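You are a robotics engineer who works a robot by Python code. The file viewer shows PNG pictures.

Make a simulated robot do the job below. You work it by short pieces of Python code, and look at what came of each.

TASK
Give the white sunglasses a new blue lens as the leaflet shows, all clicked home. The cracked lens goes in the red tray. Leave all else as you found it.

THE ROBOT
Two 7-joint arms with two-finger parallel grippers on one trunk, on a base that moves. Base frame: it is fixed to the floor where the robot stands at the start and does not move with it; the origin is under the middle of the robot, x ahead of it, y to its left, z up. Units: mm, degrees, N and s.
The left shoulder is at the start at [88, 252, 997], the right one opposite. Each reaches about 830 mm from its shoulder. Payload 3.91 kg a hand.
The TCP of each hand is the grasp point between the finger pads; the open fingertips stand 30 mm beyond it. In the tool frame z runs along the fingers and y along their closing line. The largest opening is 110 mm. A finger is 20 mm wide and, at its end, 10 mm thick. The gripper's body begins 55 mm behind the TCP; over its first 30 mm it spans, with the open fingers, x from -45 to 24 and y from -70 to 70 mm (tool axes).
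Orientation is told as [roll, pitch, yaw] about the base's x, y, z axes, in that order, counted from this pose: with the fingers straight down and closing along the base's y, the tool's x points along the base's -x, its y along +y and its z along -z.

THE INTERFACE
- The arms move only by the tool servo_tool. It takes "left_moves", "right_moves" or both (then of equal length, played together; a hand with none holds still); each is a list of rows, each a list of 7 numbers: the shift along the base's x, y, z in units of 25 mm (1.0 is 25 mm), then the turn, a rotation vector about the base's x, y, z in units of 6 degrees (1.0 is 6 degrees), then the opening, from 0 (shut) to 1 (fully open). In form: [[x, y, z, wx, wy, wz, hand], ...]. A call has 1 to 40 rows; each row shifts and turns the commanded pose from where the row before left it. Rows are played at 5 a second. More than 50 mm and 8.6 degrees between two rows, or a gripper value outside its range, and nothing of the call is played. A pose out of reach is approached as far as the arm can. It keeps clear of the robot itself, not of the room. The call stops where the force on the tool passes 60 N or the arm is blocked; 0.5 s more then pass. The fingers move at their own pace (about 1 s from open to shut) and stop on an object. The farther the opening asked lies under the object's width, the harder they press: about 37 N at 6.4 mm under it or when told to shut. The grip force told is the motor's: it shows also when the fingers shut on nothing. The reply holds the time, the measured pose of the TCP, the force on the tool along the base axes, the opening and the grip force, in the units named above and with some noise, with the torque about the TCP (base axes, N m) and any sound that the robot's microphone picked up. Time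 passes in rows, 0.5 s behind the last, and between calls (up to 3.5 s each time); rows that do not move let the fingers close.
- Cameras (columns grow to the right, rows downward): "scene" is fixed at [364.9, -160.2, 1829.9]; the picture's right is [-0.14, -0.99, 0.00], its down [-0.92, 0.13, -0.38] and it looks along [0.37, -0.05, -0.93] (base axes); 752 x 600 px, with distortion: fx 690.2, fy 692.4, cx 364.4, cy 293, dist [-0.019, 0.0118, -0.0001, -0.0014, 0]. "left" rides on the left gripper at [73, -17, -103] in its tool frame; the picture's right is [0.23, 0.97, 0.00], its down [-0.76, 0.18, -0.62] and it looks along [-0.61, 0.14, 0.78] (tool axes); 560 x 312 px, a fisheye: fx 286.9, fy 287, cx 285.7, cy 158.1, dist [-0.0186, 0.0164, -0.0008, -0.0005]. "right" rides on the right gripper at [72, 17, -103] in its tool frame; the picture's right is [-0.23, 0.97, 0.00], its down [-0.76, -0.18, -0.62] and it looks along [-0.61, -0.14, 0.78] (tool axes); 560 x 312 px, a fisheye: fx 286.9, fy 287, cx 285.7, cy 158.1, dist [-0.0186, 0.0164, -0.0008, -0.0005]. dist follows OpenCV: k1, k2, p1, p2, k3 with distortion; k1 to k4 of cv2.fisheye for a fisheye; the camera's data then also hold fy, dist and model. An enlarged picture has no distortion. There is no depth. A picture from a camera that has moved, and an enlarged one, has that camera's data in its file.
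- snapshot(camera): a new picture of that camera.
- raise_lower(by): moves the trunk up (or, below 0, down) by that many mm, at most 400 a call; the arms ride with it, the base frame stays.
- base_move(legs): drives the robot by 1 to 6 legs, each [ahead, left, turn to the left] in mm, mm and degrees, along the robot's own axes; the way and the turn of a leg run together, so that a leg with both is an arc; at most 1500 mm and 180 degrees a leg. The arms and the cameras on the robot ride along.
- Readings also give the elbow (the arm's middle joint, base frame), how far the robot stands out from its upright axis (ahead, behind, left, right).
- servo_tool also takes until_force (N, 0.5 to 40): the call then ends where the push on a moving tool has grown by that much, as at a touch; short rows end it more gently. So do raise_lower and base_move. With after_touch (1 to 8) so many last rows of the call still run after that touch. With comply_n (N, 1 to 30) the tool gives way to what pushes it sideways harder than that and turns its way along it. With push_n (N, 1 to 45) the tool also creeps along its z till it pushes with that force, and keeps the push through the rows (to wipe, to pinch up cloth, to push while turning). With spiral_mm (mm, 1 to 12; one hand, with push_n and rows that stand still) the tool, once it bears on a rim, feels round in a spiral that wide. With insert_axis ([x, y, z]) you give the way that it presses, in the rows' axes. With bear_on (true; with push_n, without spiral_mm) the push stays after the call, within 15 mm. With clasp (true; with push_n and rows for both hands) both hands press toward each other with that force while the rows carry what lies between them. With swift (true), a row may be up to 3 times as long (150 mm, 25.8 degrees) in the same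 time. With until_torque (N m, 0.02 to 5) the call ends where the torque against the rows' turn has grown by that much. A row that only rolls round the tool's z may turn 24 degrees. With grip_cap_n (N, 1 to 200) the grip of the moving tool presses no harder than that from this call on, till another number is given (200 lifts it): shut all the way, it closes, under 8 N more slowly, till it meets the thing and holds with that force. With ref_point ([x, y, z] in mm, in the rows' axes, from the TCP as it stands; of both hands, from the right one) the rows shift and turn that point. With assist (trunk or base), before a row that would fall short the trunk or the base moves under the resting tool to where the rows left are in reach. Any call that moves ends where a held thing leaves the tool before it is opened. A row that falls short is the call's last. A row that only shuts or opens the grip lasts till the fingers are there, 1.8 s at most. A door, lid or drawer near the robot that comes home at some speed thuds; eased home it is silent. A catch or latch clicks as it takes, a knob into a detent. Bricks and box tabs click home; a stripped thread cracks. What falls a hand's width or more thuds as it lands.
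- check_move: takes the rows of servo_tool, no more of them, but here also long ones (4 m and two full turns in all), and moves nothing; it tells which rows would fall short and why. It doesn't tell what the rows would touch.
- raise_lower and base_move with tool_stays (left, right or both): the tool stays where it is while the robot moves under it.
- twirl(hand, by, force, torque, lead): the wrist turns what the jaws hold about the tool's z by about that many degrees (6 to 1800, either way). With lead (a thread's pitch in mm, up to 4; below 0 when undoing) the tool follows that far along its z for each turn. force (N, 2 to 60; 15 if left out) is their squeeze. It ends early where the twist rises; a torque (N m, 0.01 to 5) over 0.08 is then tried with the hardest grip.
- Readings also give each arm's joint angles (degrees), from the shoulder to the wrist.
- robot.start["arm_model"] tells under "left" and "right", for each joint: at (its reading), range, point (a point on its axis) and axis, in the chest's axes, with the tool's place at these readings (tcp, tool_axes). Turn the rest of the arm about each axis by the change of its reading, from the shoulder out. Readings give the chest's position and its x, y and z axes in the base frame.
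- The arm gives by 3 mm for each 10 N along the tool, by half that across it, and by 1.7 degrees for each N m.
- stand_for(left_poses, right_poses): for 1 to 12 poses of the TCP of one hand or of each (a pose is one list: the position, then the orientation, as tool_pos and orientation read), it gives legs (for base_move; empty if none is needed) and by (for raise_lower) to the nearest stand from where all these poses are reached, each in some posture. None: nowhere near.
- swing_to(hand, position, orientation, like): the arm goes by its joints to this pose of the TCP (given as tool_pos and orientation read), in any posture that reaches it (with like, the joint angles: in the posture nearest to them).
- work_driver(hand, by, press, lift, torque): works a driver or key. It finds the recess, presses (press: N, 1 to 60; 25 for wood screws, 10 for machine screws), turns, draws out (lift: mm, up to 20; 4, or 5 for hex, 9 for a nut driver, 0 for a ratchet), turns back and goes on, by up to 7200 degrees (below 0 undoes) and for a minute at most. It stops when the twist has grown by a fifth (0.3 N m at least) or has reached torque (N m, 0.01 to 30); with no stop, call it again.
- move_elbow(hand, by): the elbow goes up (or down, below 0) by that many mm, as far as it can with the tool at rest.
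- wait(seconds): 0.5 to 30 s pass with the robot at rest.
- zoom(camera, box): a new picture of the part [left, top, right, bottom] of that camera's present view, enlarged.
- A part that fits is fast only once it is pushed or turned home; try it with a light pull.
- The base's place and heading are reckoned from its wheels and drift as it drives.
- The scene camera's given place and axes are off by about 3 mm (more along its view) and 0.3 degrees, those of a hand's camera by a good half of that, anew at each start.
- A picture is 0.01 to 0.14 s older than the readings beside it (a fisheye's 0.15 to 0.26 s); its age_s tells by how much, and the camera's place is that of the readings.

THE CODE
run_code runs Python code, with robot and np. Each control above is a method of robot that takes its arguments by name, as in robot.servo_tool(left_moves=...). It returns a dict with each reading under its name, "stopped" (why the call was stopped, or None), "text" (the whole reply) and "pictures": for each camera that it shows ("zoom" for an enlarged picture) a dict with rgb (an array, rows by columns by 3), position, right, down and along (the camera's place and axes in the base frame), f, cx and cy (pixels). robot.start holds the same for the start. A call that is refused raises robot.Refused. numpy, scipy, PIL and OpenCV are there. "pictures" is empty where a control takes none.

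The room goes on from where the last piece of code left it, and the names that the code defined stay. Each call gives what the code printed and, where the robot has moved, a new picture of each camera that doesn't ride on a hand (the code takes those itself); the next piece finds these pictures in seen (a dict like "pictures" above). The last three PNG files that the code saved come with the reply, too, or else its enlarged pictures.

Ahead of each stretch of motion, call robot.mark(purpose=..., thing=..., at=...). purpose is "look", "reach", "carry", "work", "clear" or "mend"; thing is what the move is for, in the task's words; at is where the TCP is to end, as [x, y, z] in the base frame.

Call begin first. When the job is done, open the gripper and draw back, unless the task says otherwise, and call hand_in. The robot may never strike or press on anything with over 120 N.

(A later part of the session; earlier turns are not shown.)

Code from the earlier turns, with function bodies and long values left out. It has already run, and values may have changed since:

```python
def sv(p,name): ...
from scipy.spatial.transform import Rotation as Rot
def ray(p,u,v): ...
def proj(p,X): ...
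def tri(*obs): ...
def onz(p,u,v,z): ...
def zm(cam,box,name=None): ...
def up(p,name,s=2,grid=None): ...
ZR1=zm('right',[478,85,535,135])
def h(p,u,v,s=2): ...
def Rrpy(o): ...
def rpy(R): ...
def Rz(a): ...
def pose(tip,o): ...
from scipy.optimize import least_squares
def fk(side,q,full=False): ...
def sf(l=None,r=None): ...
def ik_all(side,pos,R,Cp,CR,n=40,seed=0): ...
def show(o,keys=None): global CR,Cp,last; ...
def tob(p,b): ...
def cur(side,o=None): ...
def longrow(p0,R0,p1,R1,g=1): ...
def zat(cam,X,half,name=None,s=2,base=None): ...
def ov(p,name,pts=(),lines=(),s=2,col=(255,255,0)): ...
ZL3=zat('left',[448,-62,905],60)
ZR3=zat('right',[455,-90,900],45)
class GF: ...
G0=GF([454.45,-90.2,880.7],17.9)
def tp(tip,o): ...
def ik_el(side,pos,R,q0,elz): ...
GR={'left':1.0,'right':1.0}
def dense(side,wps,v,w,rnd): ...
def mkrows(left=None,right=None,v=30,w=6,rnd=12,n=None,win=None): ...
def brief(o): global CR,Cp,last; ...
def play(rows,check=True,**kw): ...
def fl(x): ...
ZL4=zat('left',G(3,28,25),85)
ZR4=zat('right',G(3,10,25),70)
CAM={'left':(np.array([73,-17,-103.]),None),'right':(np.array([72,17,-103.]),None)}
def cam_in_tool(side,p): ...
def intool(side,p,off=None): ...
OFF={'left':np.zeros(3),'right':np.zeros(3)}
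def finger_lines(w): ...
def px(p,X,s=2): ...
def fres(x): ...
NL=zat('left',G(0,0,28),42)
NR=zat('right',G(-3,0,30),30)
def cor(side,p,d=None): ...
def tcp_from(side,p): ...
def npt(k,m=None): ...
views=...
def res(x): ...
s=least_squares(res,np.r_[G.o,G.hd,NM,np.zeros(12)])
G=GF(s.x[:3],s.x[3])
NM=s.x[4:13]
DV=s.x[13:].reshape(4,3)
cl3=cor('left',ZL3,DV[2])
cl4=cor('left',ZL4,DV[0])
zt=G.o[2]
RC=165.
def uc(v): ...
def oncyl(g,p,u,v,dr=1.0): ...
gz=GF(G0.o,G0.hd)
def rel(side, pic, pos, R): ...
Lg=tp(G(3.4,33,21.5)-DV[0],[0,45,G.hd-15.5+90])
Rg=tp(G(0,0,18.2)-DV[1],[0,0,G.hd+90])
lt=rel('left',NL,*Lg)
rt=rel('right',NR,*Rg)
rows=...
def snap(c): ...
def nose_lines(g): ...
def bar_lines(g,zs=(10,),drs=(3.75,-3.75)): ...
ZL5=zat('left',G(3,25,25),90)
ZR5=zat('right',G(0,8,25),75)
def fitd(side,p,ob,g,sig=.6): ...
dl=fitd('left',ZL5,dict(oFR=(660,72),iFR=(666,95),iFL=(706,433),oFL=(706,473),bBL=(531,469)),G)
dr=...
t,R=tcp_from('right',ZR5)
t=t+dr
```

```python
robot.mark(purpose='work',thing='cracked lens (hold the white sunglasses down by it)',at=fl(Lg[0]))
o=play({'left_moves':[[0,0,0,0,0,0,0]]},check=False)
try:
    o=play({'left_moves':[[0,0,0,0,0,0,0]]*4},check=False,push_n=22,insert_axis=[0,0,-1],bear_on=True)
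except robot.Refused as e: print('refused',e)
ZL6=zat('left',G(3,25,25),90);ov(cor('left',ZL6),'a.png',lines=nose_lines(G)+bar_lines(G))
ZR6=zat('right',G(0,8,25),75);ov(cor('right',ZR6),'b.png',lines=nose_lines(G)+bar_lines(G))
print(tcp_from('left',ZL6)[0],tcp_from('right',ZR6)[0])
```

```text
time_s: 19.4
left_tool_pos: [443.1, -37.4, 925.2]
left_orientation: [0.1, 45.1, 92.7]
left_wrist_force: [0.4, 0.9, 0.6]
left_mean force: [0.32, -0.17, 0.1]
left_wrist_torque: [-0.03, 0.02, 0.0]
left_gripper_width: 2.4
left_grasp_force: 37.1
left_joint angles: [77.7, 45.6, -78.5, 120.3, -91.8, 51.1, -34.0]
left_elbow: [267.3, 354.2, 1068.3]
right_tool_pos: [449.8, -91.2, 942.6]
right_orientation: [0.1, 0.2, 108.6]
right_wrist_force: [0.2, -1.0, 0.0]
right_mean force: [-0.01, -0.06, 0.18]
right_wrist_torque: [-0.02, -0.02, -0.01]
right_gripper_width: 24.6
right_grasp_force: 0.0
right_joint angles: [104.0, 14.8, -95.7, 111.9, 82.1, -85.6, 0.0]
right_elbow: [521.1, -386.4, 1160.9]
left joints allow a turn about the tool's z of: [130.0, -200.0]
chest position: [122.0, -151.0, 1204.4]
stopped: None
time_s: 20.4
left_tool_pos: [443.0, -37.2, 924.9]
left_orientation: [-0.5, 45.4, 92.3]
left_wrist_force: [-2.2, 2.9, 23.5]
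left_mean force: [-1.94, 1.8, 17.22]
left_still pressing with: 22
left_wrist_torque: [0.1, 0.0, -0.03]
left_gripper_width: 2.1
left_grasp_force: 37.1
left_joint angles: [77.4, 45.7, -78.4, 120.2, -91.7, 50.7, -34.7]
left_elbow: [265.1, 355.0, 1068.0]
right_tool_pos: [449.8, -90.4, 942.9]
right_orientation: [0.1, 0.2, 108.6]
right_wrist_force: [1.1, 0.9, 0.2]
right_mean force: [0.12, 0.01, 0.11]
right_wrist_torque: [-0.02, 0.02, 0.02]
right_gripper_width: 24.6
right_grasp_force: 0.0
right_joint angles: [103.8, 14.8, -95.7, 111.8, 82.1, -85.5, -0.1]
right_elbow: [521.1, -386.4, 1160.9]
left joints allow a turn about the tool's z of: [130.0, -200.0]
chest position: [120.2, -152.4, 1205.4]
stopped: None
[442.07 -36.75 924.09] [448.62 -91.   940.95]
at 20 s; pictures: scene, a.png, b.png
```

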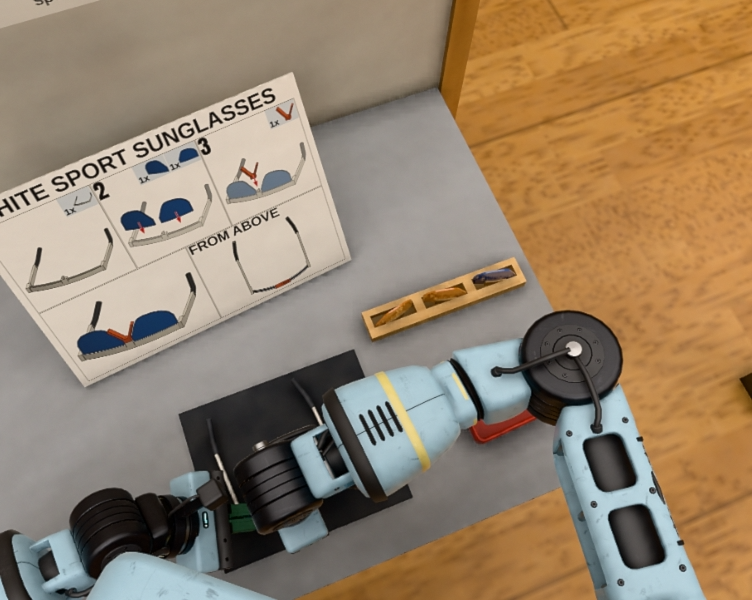

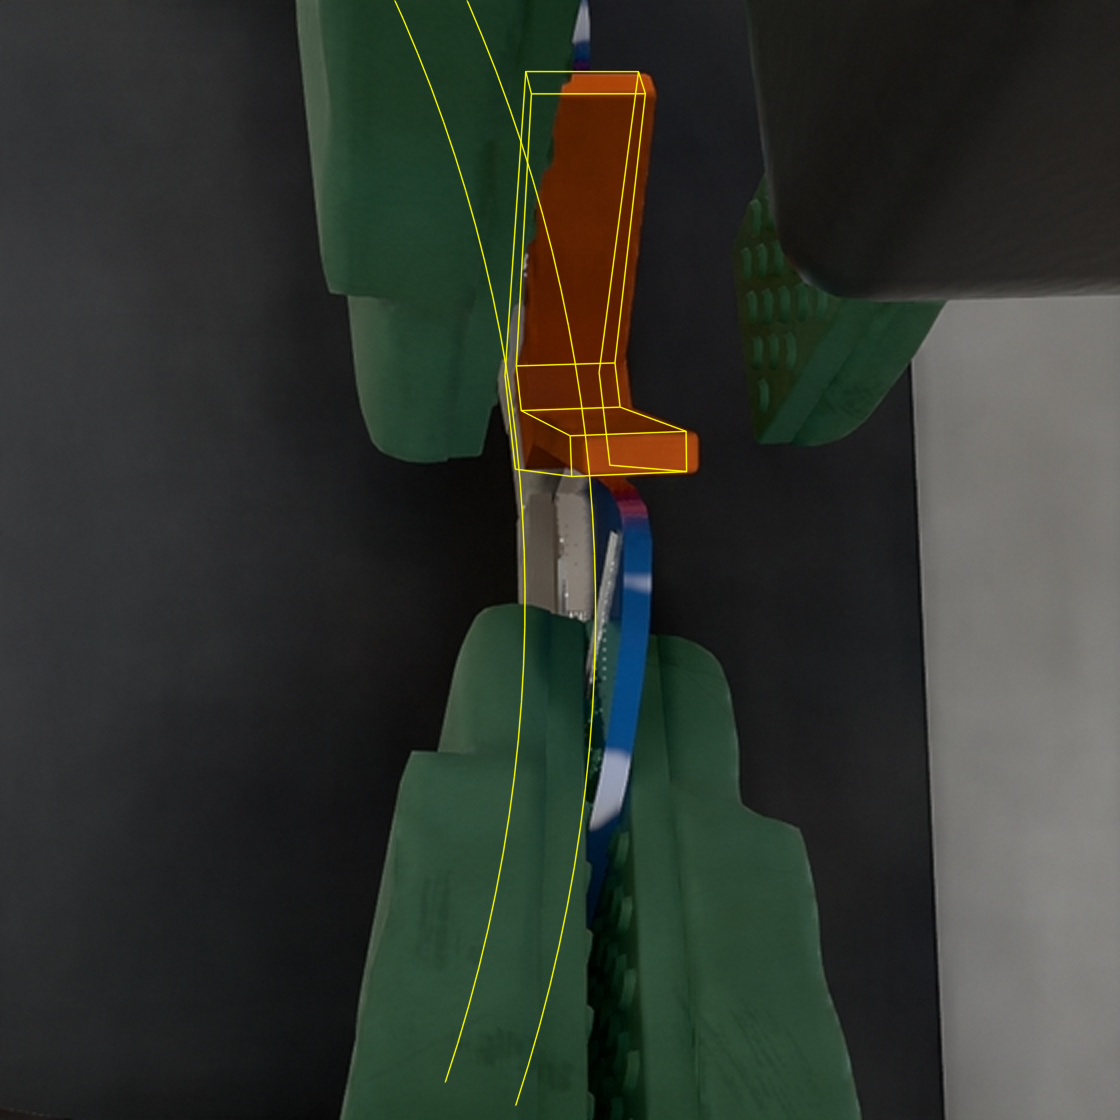

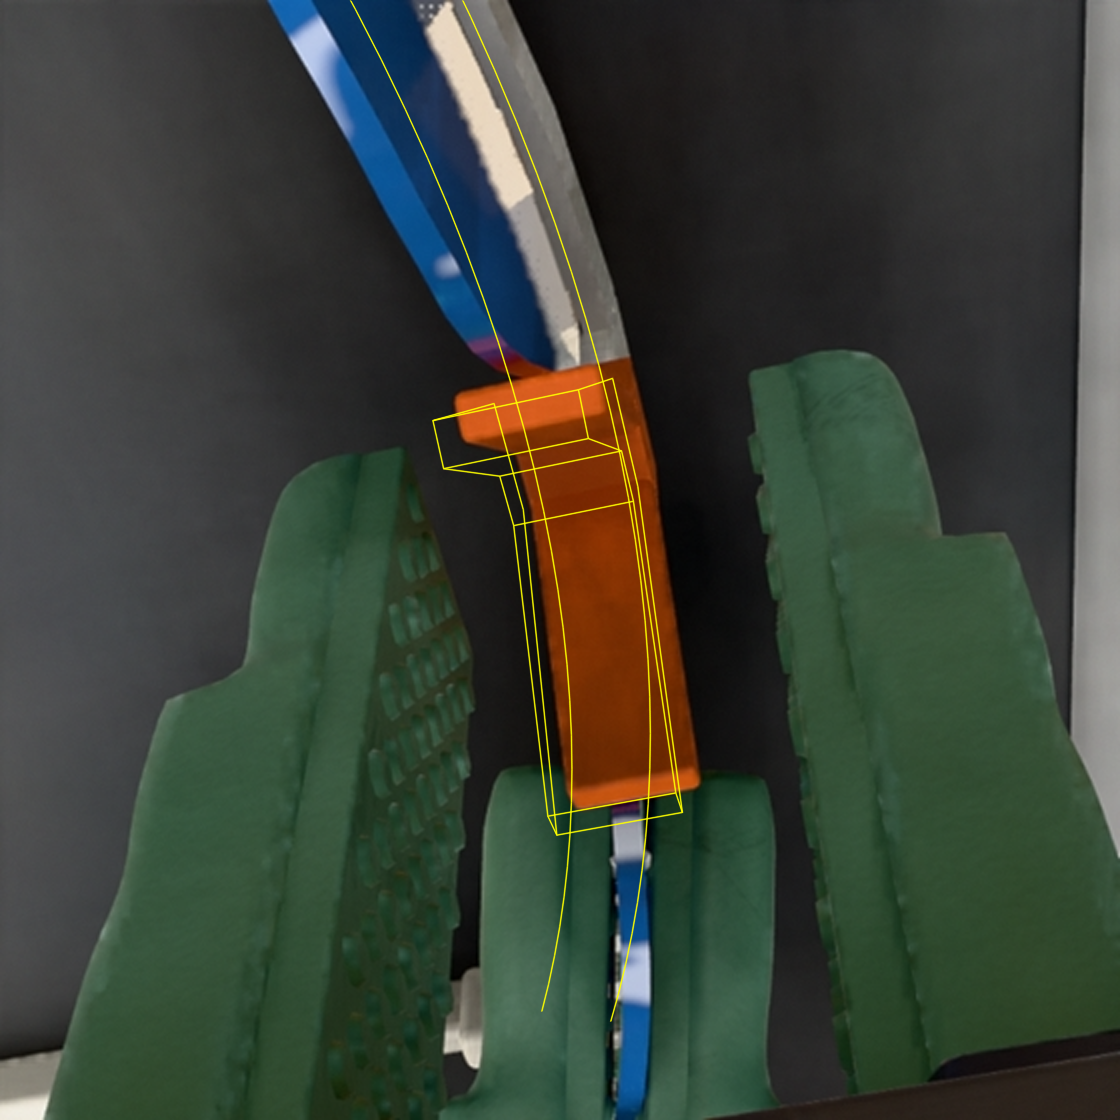

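```python
dr=fitd('right',ZR6,dict(oBR=(453,395),oFR=(598,363),iBR=(462,443),iFR=(607,412),oFL=(700,785),oBL=(575,810),bFR=(630,357)),G,sig=1.2);print(dr)
t,R=tcp_from('right',ZR6);t=t+dr;nb=R.T@(G(0,0,14.7)-t);print(t,nb)
d=R@(nb-np.array([0,0,33.3]));print(d)
def step(side,d,n=3,g=None,rv=(0,0,0),hold=0):
    g=GR[side] if g is None else g
    w=np.sin(np.pi*(np.arange(n)+.5)/n)**.7;w/=w.sum()
    return {side+'_moves':[[float(x) for x in list(np.array(d)*k/25)+list(np.array(rv)*k/6)]+[float(g)] for k in w]+[[0,0,0,0,0,0,float(g)]]*hold}
robot.mark(purpose='reach',thing='nose piece of the white sunglasses',at=fl(t+d))
o=play(step('right',d,3,g=.17))
BOXR=[215,55,365,205]
ZR7=zm('right',BOXR);ov(cor('right',ZR7),'b.png',lines=nose_lines(G)+bar_lines(G))
ZL7=zat('left',G(0,0,22),50);ov(cor('left',ZL7),'a.png',lines=nose_lines(G))
print(tcp_from('left',ZL7)[0],tcp_from('right',ZR7)[0])
```

```text
[1.24 1.12 1.8 ]
[449.87 -89.88 942.75] [ 0.54 -1.55 45.9 ]
[  1.59  -0.02 -12.61]
time_s: 22.1
left_tool_pos: [443.1, -37.3, 924.9]
left_orientation: [-0.6, 45.4, 92.2]
left_wrist_force: [-2.4, 1.4, 23.4]
left_still pressing with: 22
left_wrist_torque: [0.08, 0.07, -0.03]
left_gripper_width: 2.1
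left_grasp_force: 37.0
left_joint angles: [77.4, 45.7, -78.4, 120.2, -91.7, 50.7, -34.7]
left_elbow: [265.1, 355.0, 1068.0]
right_tool_pos: [451.9, -89.5, 931.1]
right_orientation: [0.1, 0.2, 108.6]
right_wrist_force: [-0.5, -0.6, -0.1]
right_wrist_torque: [0.01, -0.01, 0.01]
right_gripper_width: 18.7
right_grasp_force: 0.0
right_joint angles: [102.8, 14.7, -96.6, 110.9, 80.7, -84.8, -0.7]
right_elbow: [520.4, -389.6, 1154.0]
right joints allow a turn about the tool's z of: [180.0, -170.0]
chest position: [120.4, -152.4, 1205.2]
stopped: None
[442.1  -36.84 924.08] [453.19 -90.22 930.36]
at 22 s; pictures: scene, b.png, a.png
```

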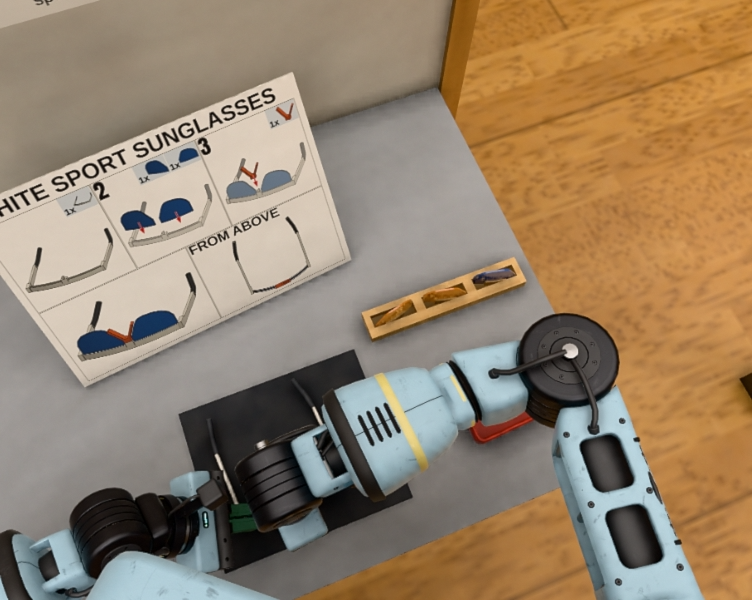

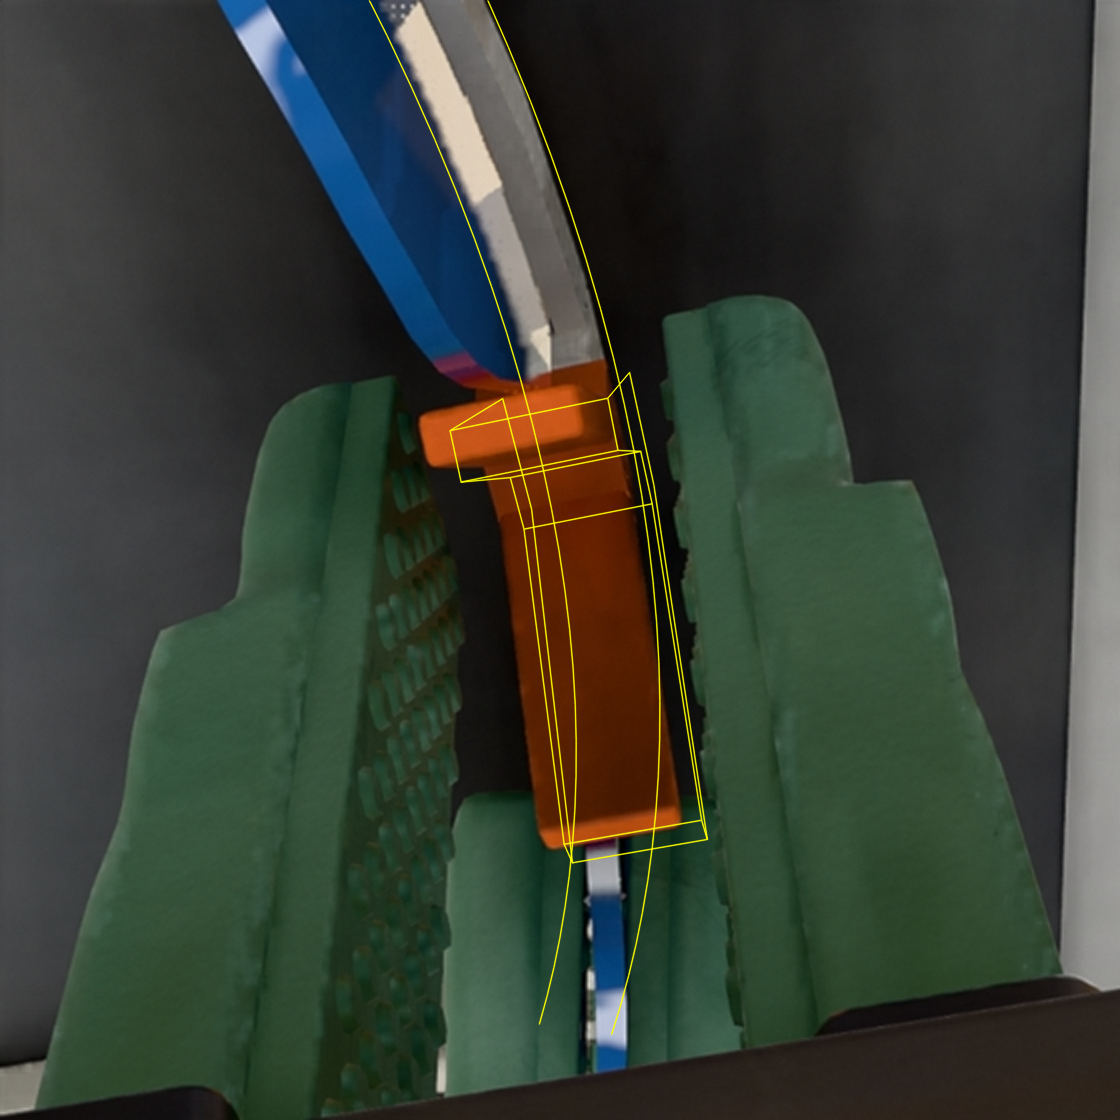

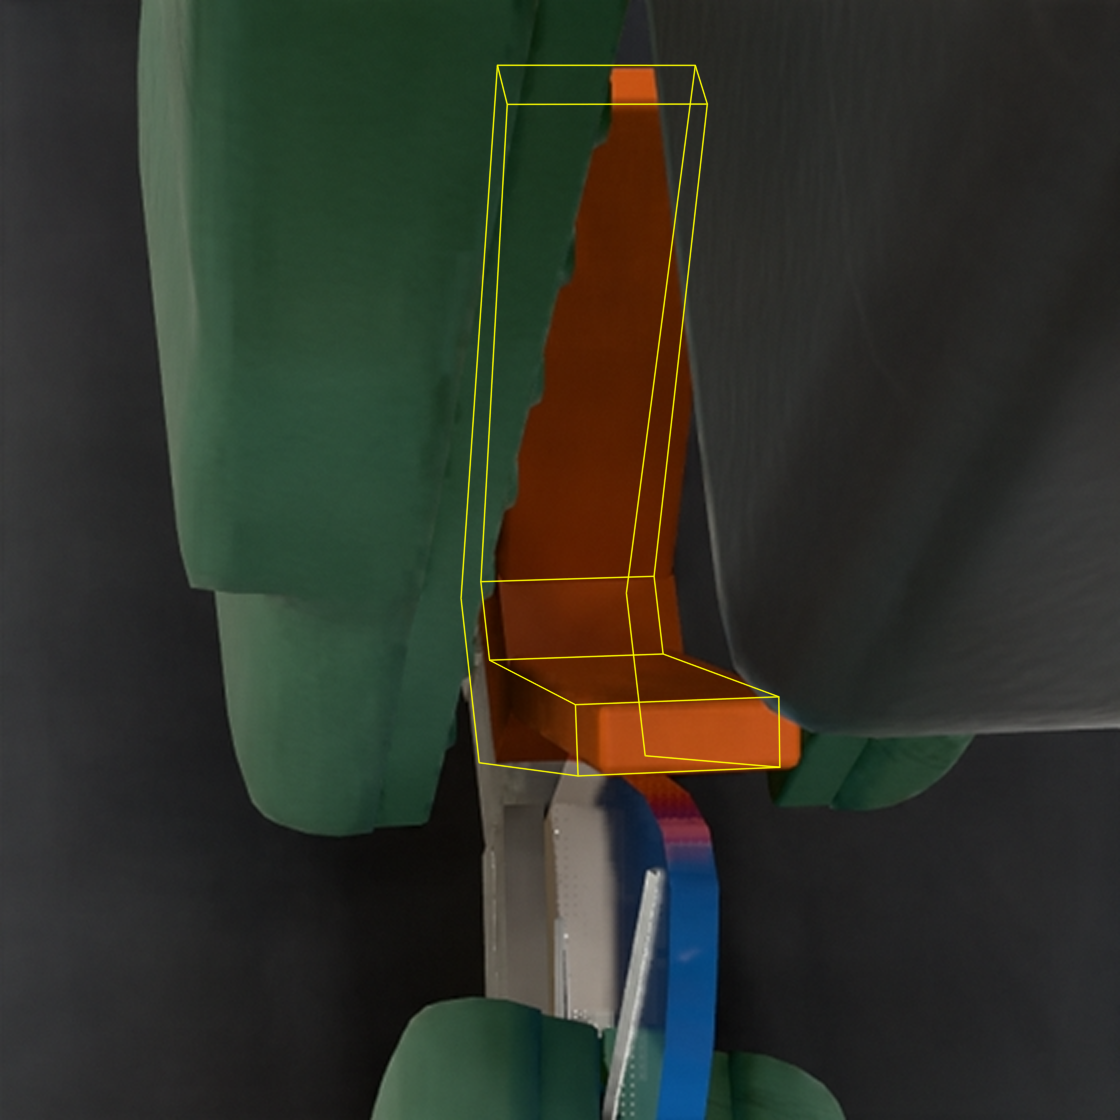

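```python
dr=fitd('right',ZR7,dict(oBR=(417,416),oFR=(577,383),iBR=(428,468),iFR=(586,435),oFL=(682,826),oBL=(547,851),bFR=(604,359),bBR=(475,385)),G,sig=1.2);print(dr)
t,R=tcp_from('right',ZR7);t=t+dr;nb=R.T@(G(0,0,14.7)-t);print(t,nb)
T_NOSE=t.copy()
if abs(nb[1])<0.7 and abs(nb[0])<1.5:
    robot.mark(purpose='work',thing='nose piece of the white sunglasses (pull it off)',at=fl(t+[0,0,10]))
    o=play({'right_moves':[[0,0,0,0,0,0,0]]},check=False)
    ZR8=zm('right',BOXR);up(ZR8,'a.png')
    o=play({'right_moves':[[0,0,1.25/25,0,0,0,0]]*8},until_force=22)
    ZR9=zm('right',BOXR);up(ZR9,'b.png')
    ZL9=zat('left',G(3,25,25),90);up(ZL9,'c.png')
```

```text
[-2.    0.76  0.16]
[451.19 -89.46 930.51] [ 0.45 -0.08 33.67]
time_s: 22.7
left_tool_pos: [443.2, -37.3, 924.9]
left_orientation: [-0.6, 45.4, 92.3]
left_wrist_force: [-2.2, 1.1, 22.5]
left_mean force: [-1.76, 1.13, 22.17]
left_still pressing with: 22
left_wrist_torque: [0.12, 0.07, 0.02]
left_gripper_width: 2.1
left_grasp_force: 37.1
left_joint angles: [77.4, 45.7, -78.3, 120.2, -91.7, 50.7, -34.7]
left_elbow: [265.1, 355.0, 1068.0]
right_tool_pos: [451.6, -90.5, 929.7]
right_orientation: [0.1, 0.2, 108.6]
right_wrist_force: [-2.4, -2.1, -0.4]
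right_mean force: [-1.24, -0.02, 0.16]
right_wrist_torque: [0.02, 0.01, 0.05]
right_gripper_width: 9.7
right_grasp_force: 37.1
right_joint angles: [102.7, 14.7, -96.6, 111.0, 80.7, -84.8, -0.6]
right_elbow: [520.4, -389.6, 1154.0]
right joints allow a turn about the tool's z of: [180.0, -170.0]
chest position: [120.1, -152.5, 1205.2]
stopped: None
time_s: 24.8
left_tool_pos: [443.4, -37.4, 924.9]
left_orientation: [-0.6, 45.4, 92.3]
left_wrist_force: [-0.3, 0.9, 21.9]
left_still pressing with: 22
left_wrist_torque: [0.11, 0.05, 0.03]
left_gripper_width: 2.1
left_grasp_force: 36.8
left_joint angles: [77.4, 45.7, -78.4, 120.2, -91.8, 50.7, -34.6]
left_elbow: [265.1, 355.0, 1068.0]
right_tool_pos: [452.6, -90.2, 939.8]
right_orientation: [0.0, 0.2, 108.6]
right_wrist_force: [0.0, 0.4, 0.0]
right_wrist_torque: [0.01, 0.02, 0.04]
right_gripper_width: 9.7
right_grasp_force: 37.0
right_joint angles: [103.5, 14.9, -95.7, 111.4, 81.7, -85.5, -0.5]
right_elbow: [520.6, -390.9, 1160.8]
right joints allow a turn about the tool's z of: [180.0, -170.0]
chest position: [120.4, -152.5, 1205.2]
heard: pop
stopped: None
at 25 s; pictures: scene, a.png, b.png, c.png
```

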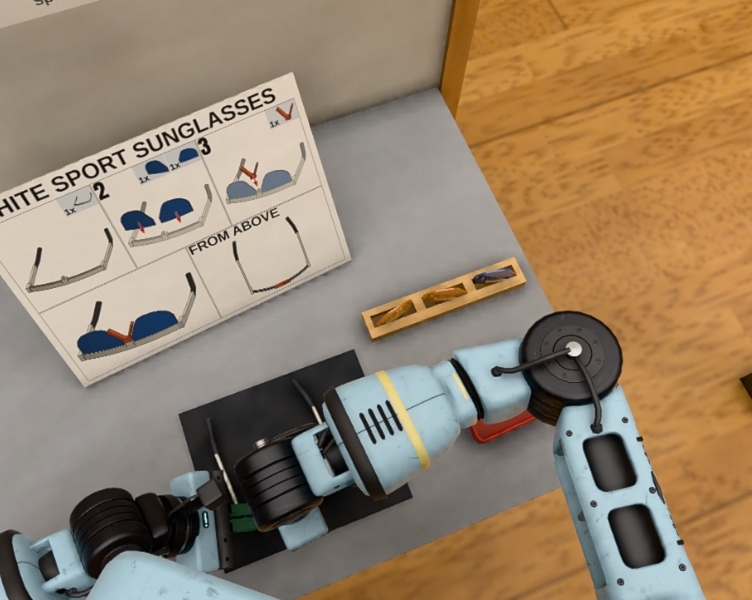

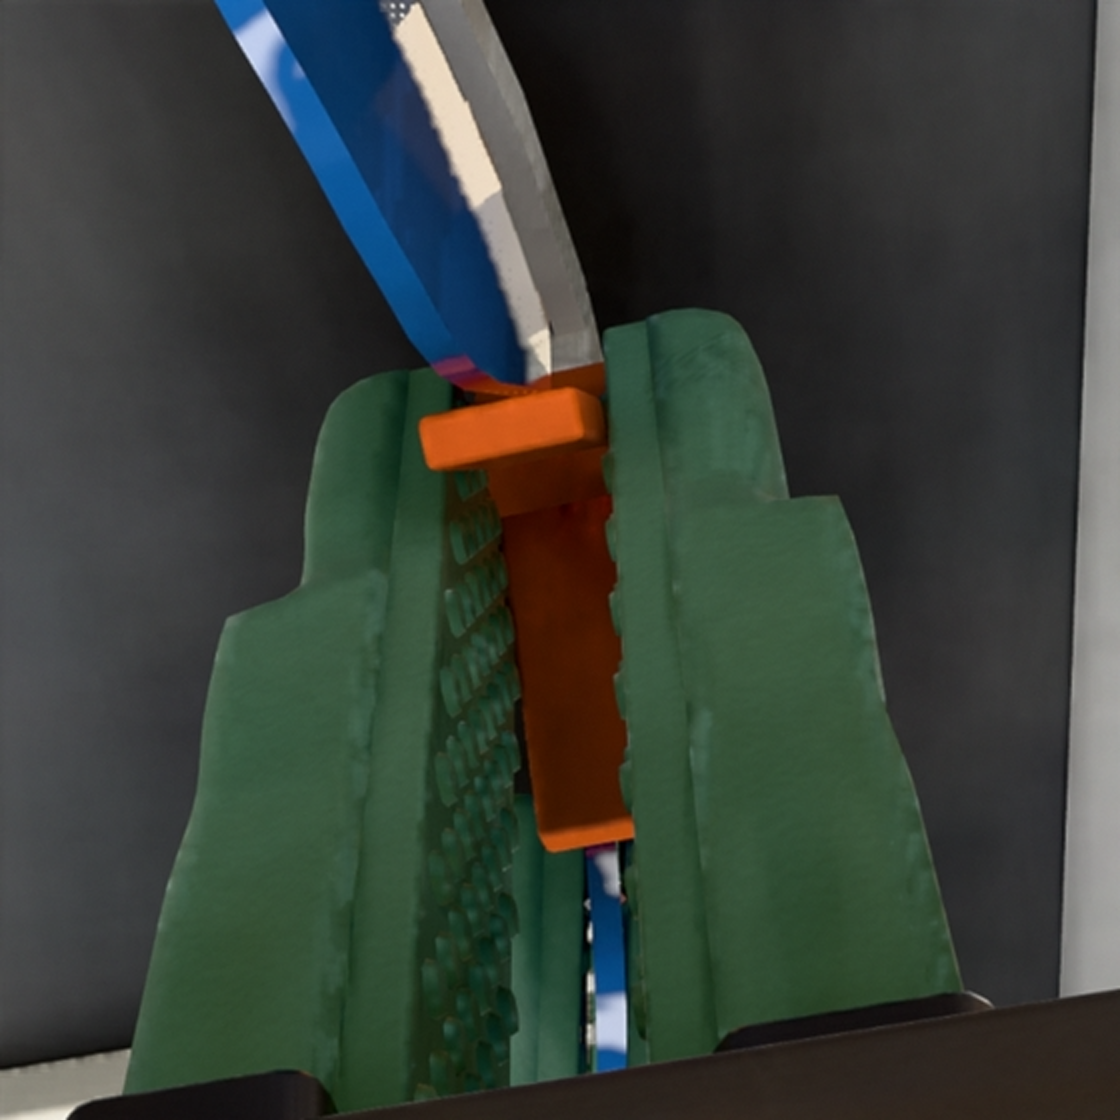

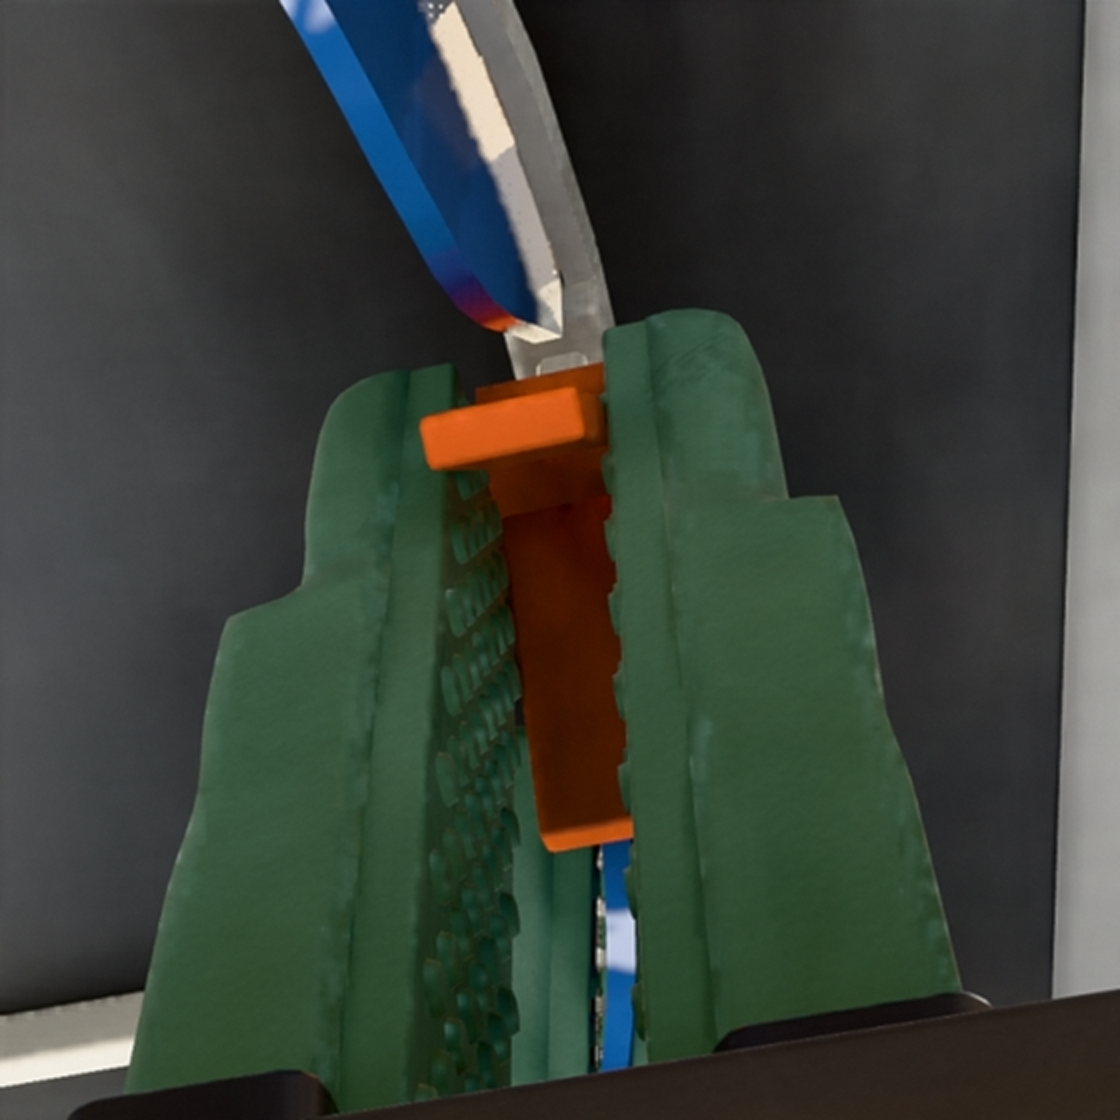

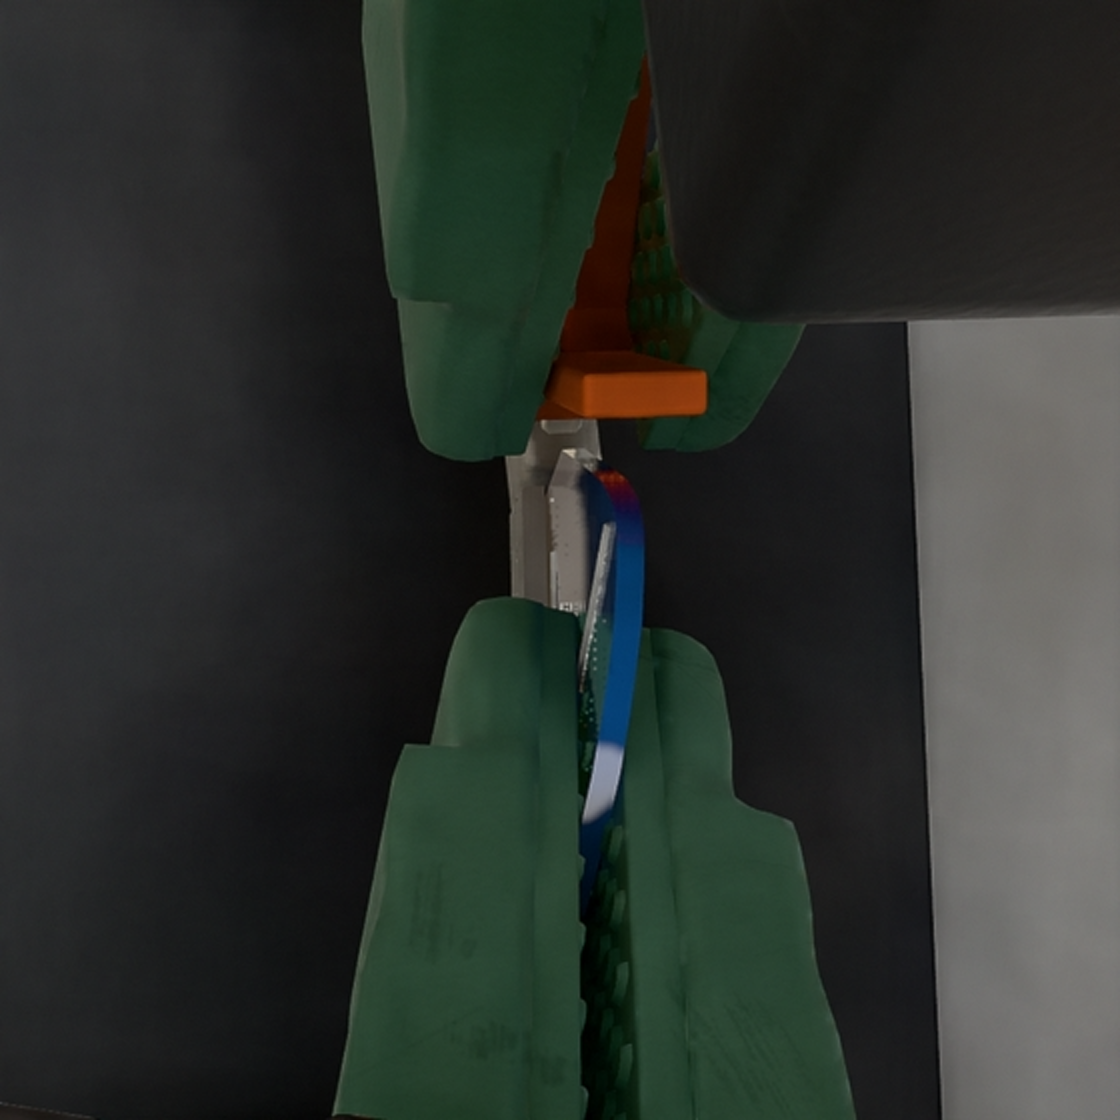

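```python
CMD={'right':[T_NOSE+[0,0,10],Rrpy([0.1,0.15,108.5])],'left':[np.array([443.1,-37.,924.6]),Rrpy([0.1,45.1,92.75])]}
cur_read=cur
def cur(side,o=None):
    if o is not None: return cur_read(side,o)
    return CMD[side][0].copy(),CMD[side][1].copy()
play0=play
def play(rows,check=True,**kw):
    o=play0(rows,check,**kw)
    if o is None: return o
    for sd in ('left','right'):
        if sd+'_moves' in rows:
            for r in rows[sd+'_moves']:
                CMD[sd][0]=CMD[sd][0]+np.array(r[:3])*25;CMD[sd][1]=Rot.from_rotvec(np.radians(np.array(r[3:6])*6)).as_matrix()@CMD[sd][1]
            p,R=cur_read(sd,o);e=p-CMD[sd][0];print(sd,'cmd',CMD[sd][0],'read-cmd',e)
            if o['stopped'] or 'push_n' in kw or np.linalg.norm(e)>4: CMD[sd][0]=p;print('  (cmd reset to reading)')
    return o
Rn=CMD['right'][1];PARK=G(60,-15,33.7)
robot.mark(purpose='carry',thing='nose piece of the white sunglasses',at=fl(PARK))
rows=mkrows(right=[(T_NOSE+[0,0,36],Rn),(G(60,-15,80),Rn),(PARK+[0,0,4],Rn)],v=14,rnd=10)
o=play(rows)
o=play({'right_moves':[[0,0,-1/25,0,0,0,0]]*7},until_force=2.5)
ZR10=zm('right',BOXR);up(ZR10,'a.png')
L5=snap('left');up(L5,'b.png')
ZLpost=zat('left',G(0,0,15),30);up(ZLpost,'c.png')
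```

```text
time_s: 27.7
left_tool_pos: [443.4, -37.4, 924.9]
left_orientation: [-0.7, 45.4, 92.2]
left_wrist_force: [-0.3, 1.5, 21.6]
left_still pressing with: 22
left_wrist_torque: [0.08, -0.01, 0.0]
left_gripper_width: 2.1
left_grasp_force: 36.9
left_joint angles: [77.4, 45.7, -78.3, 120.3, -91.9, 50.6, -34.6]
left_elbow: [265.1, 355.0, 1068.0]
right_tool_pos: [513.4, -86.5, 919.5]
right_orientation: [0.0, 0.2, 108.5]
right_wrist_force: [0.7, -0.8, -0.6]
right_wrist_torque: [-0.01, 0.02, 0.02]
right_gripper_width: 9.7
right_grasp_force: 37.1
right_joint angles: [102.3, 15.1, -96.5, 99.5, 81.4, -83.1, -12.3]
right_elbow: [521.0, -390.9, 1152.9]
right joints allow a turn about the tool's z of: [190.0, -160.0]
chest position: [120.7, -152.4, 1205.0]
stopped: None
right cmd [513.   -85.33 919.85] read-cmd [ 0.4  -1.17 -0.35]
time_s: 29.4
left_tool_pos: [443.4, -37.5, 924.9]
left_orientation: [-0.7, 45.4, 92.2]
left_wrist_force: [0.3, 0.2, 21.1]
left_still pressing with: 22
left_wrist_torque: [0.08, 0.01, 0.01]
left_gripper_width: 2.1
left_grasp_force: 37.5
left_joint angles: [77.4, 45.7, -78.3, 120.3, -91.9, 50.6, -34.6]
left_elbow: [265.1, 355.0, 1068.0]
right_tool_pos: [515.2, -85.5, 917.3]
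right_orientation: [0.0, 0.2, 108.6]
right_wrist_force: [0.1, 0.2, -0.4]
right_wrist_torque: [0.01, 0.0, 0.0]
right_gripper_width: 9.7
right_grasp_force: 37.1
right_joint angles: [102.1, 15.1, -96.6, 99.3, 81.1, -82.9, -12.4]
right_elbow: [518.6, -392.6, 1150.0]
right joints allow a turn about the tool's z of: [190.0, -160.0]
chest position: [120.7, -152.5, 1205.0]
stopped in row 6 (right hand): the force on the tool changed by as much as was asked; the commanded pose now lies on the row's line, as far along as the tool got
stopped: stopped in row 6 (right hand): the force on the tool changed by as much as was asked; the commanded pose now lies on the row's line, as far along as the tool got
right cmd [513.   -85.33 912.85] read-cmd [ 2.2  -0.17  4.45]
  (cmd reset to reading)
at 29 s; pictures: scene, a.png, b.png, c.png
```

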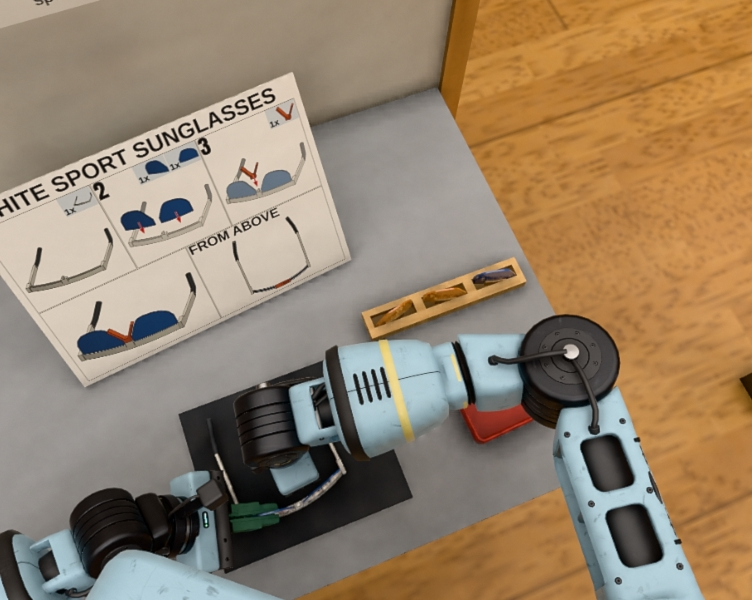

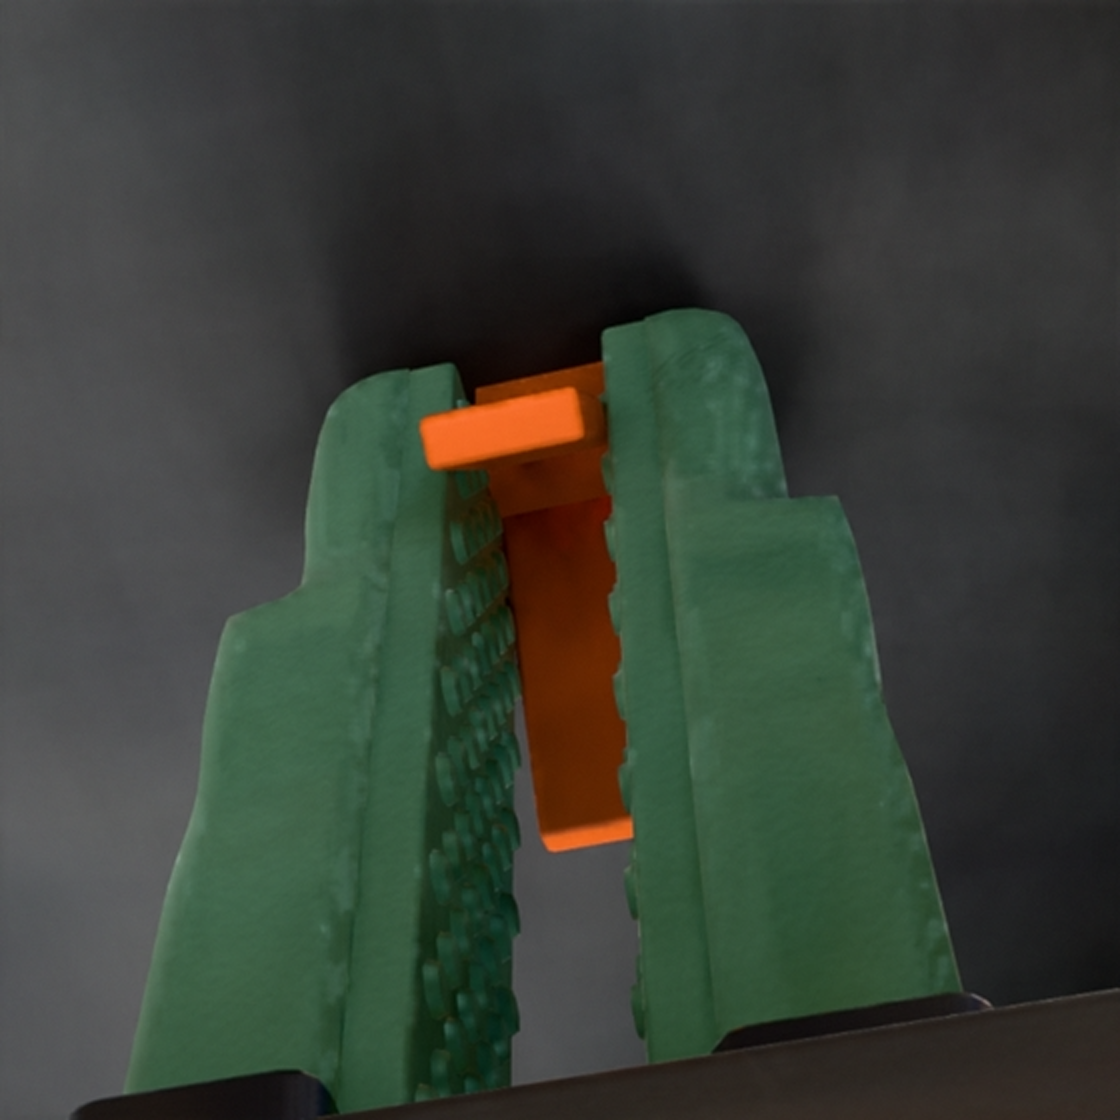

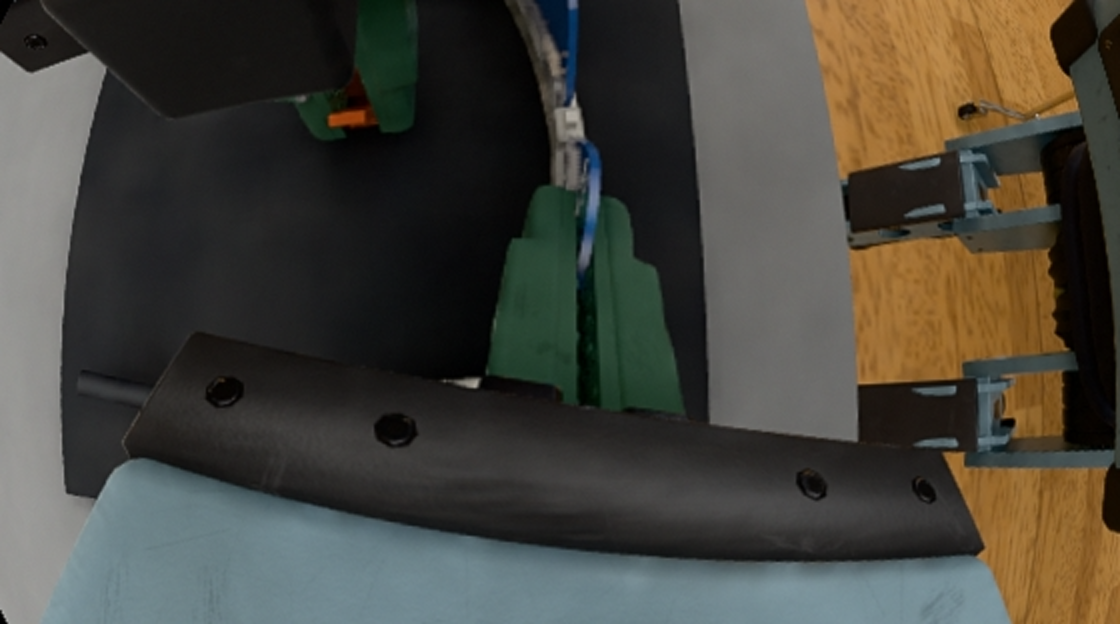

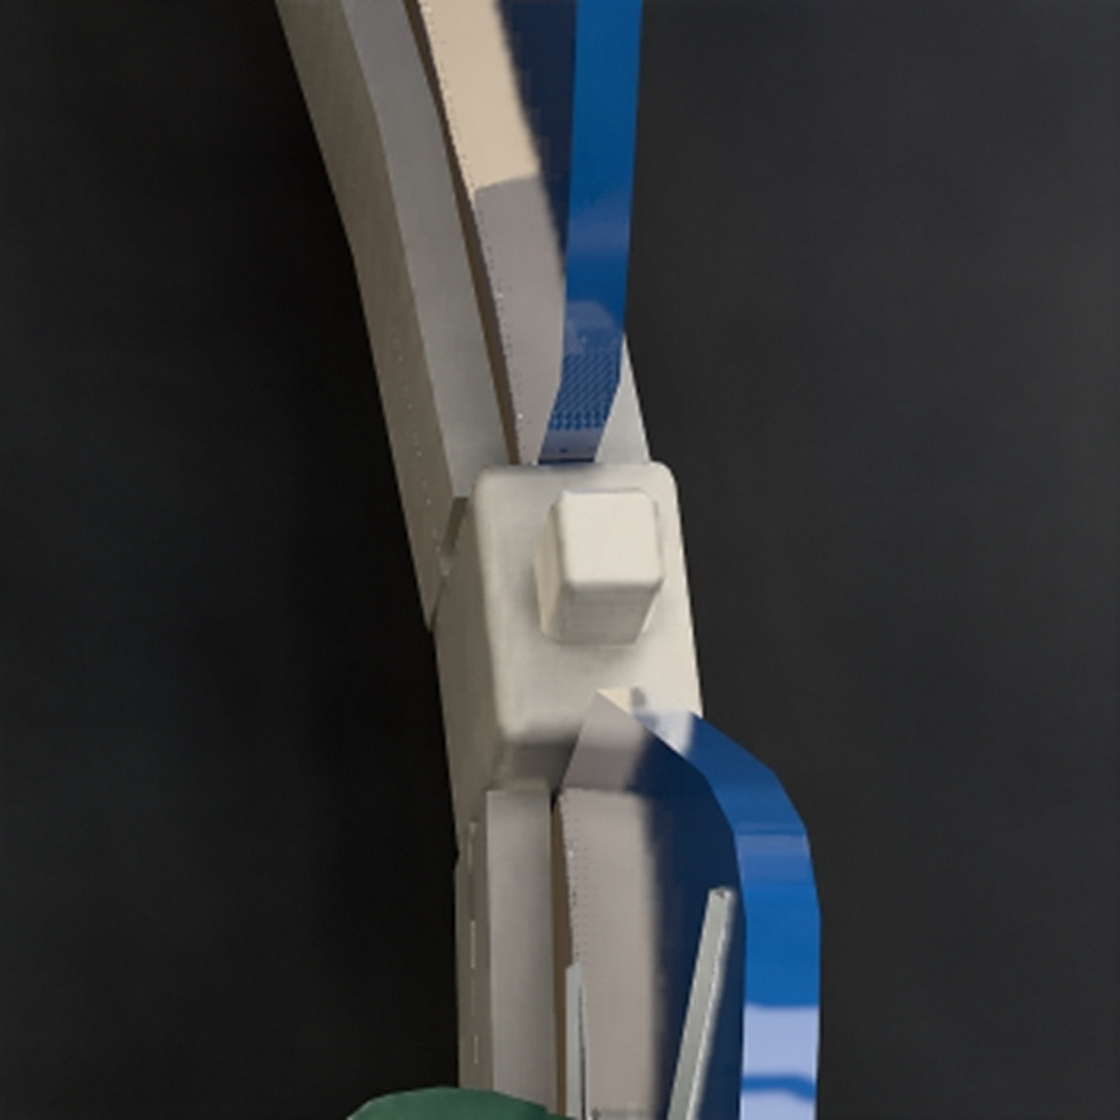

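```python
print(tcp_from('right',ZR10)[0])
CMD['right'][0]=PARK+[0.3,0,0.3]
robot.mark(purpose='clear',thing='nose piece of the white sunglasses',at=fl(PARK+[0,0,50]))
o=play({'right_moves':[[0,0,-.3/25,0,0,0,0.08],[0,0,0,0,0,0,0.13],[0,0,0,0,0,0,0.2]]},check=False)
ZR11=zm('right',BOXR);up(ZR11,'a.png')
```

```text
[515.52 -86.56 916.2 ]
time_s: 30.5
left_tool_pos: [443.4, -37.5, 924.9]
left_orientation: [-0.7, 45.4, 92.2]
left_wrist_force: [0.3, 0.0, 21.7]
left_mean force: [-0.2, 0.62, 21.6]
left_still pressing with: 22
left_wrist_torque: [0.13, 0.03, -0.02]
left_gripper_width: 2.1
left_grasp_force: 37.4
left_joint angles: [77.4, 45.7, -78.3, 120.3, -91.9, 50.6, -34.6]
left_elbow: [265.1, 355.0, 1068.0]
right_tool_pos: [513.5, -86.0, 915.4]
right_orientation: [-0.2, 0.1, 108.5]
right_wrist_force: [0.9, 0.0, 0.1]
right_mean force: [-0.17, 0.02, 0.27]
right_wrist_torque: [0.0, -0.02, -0.02]
right_gripper_width: 21.9
right_grasp_force: 0.0
right_joint angles: [102.0, 15.1, -96.6, 99.6, 80.8, -82.9, -12.0]
right_elbow: [518.6, -392.6, 1150.0]
right joints allow a turn about the tool's z of: [190.0, -160.0]
chest position: [120.7, -152.5, 1205.0]
stopped: None
right cmd [513.3  -85.33 915.85] read-cmd [ 0.2  -0.67 -0.45]
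at 31 s; pictures: scene, a.png
```

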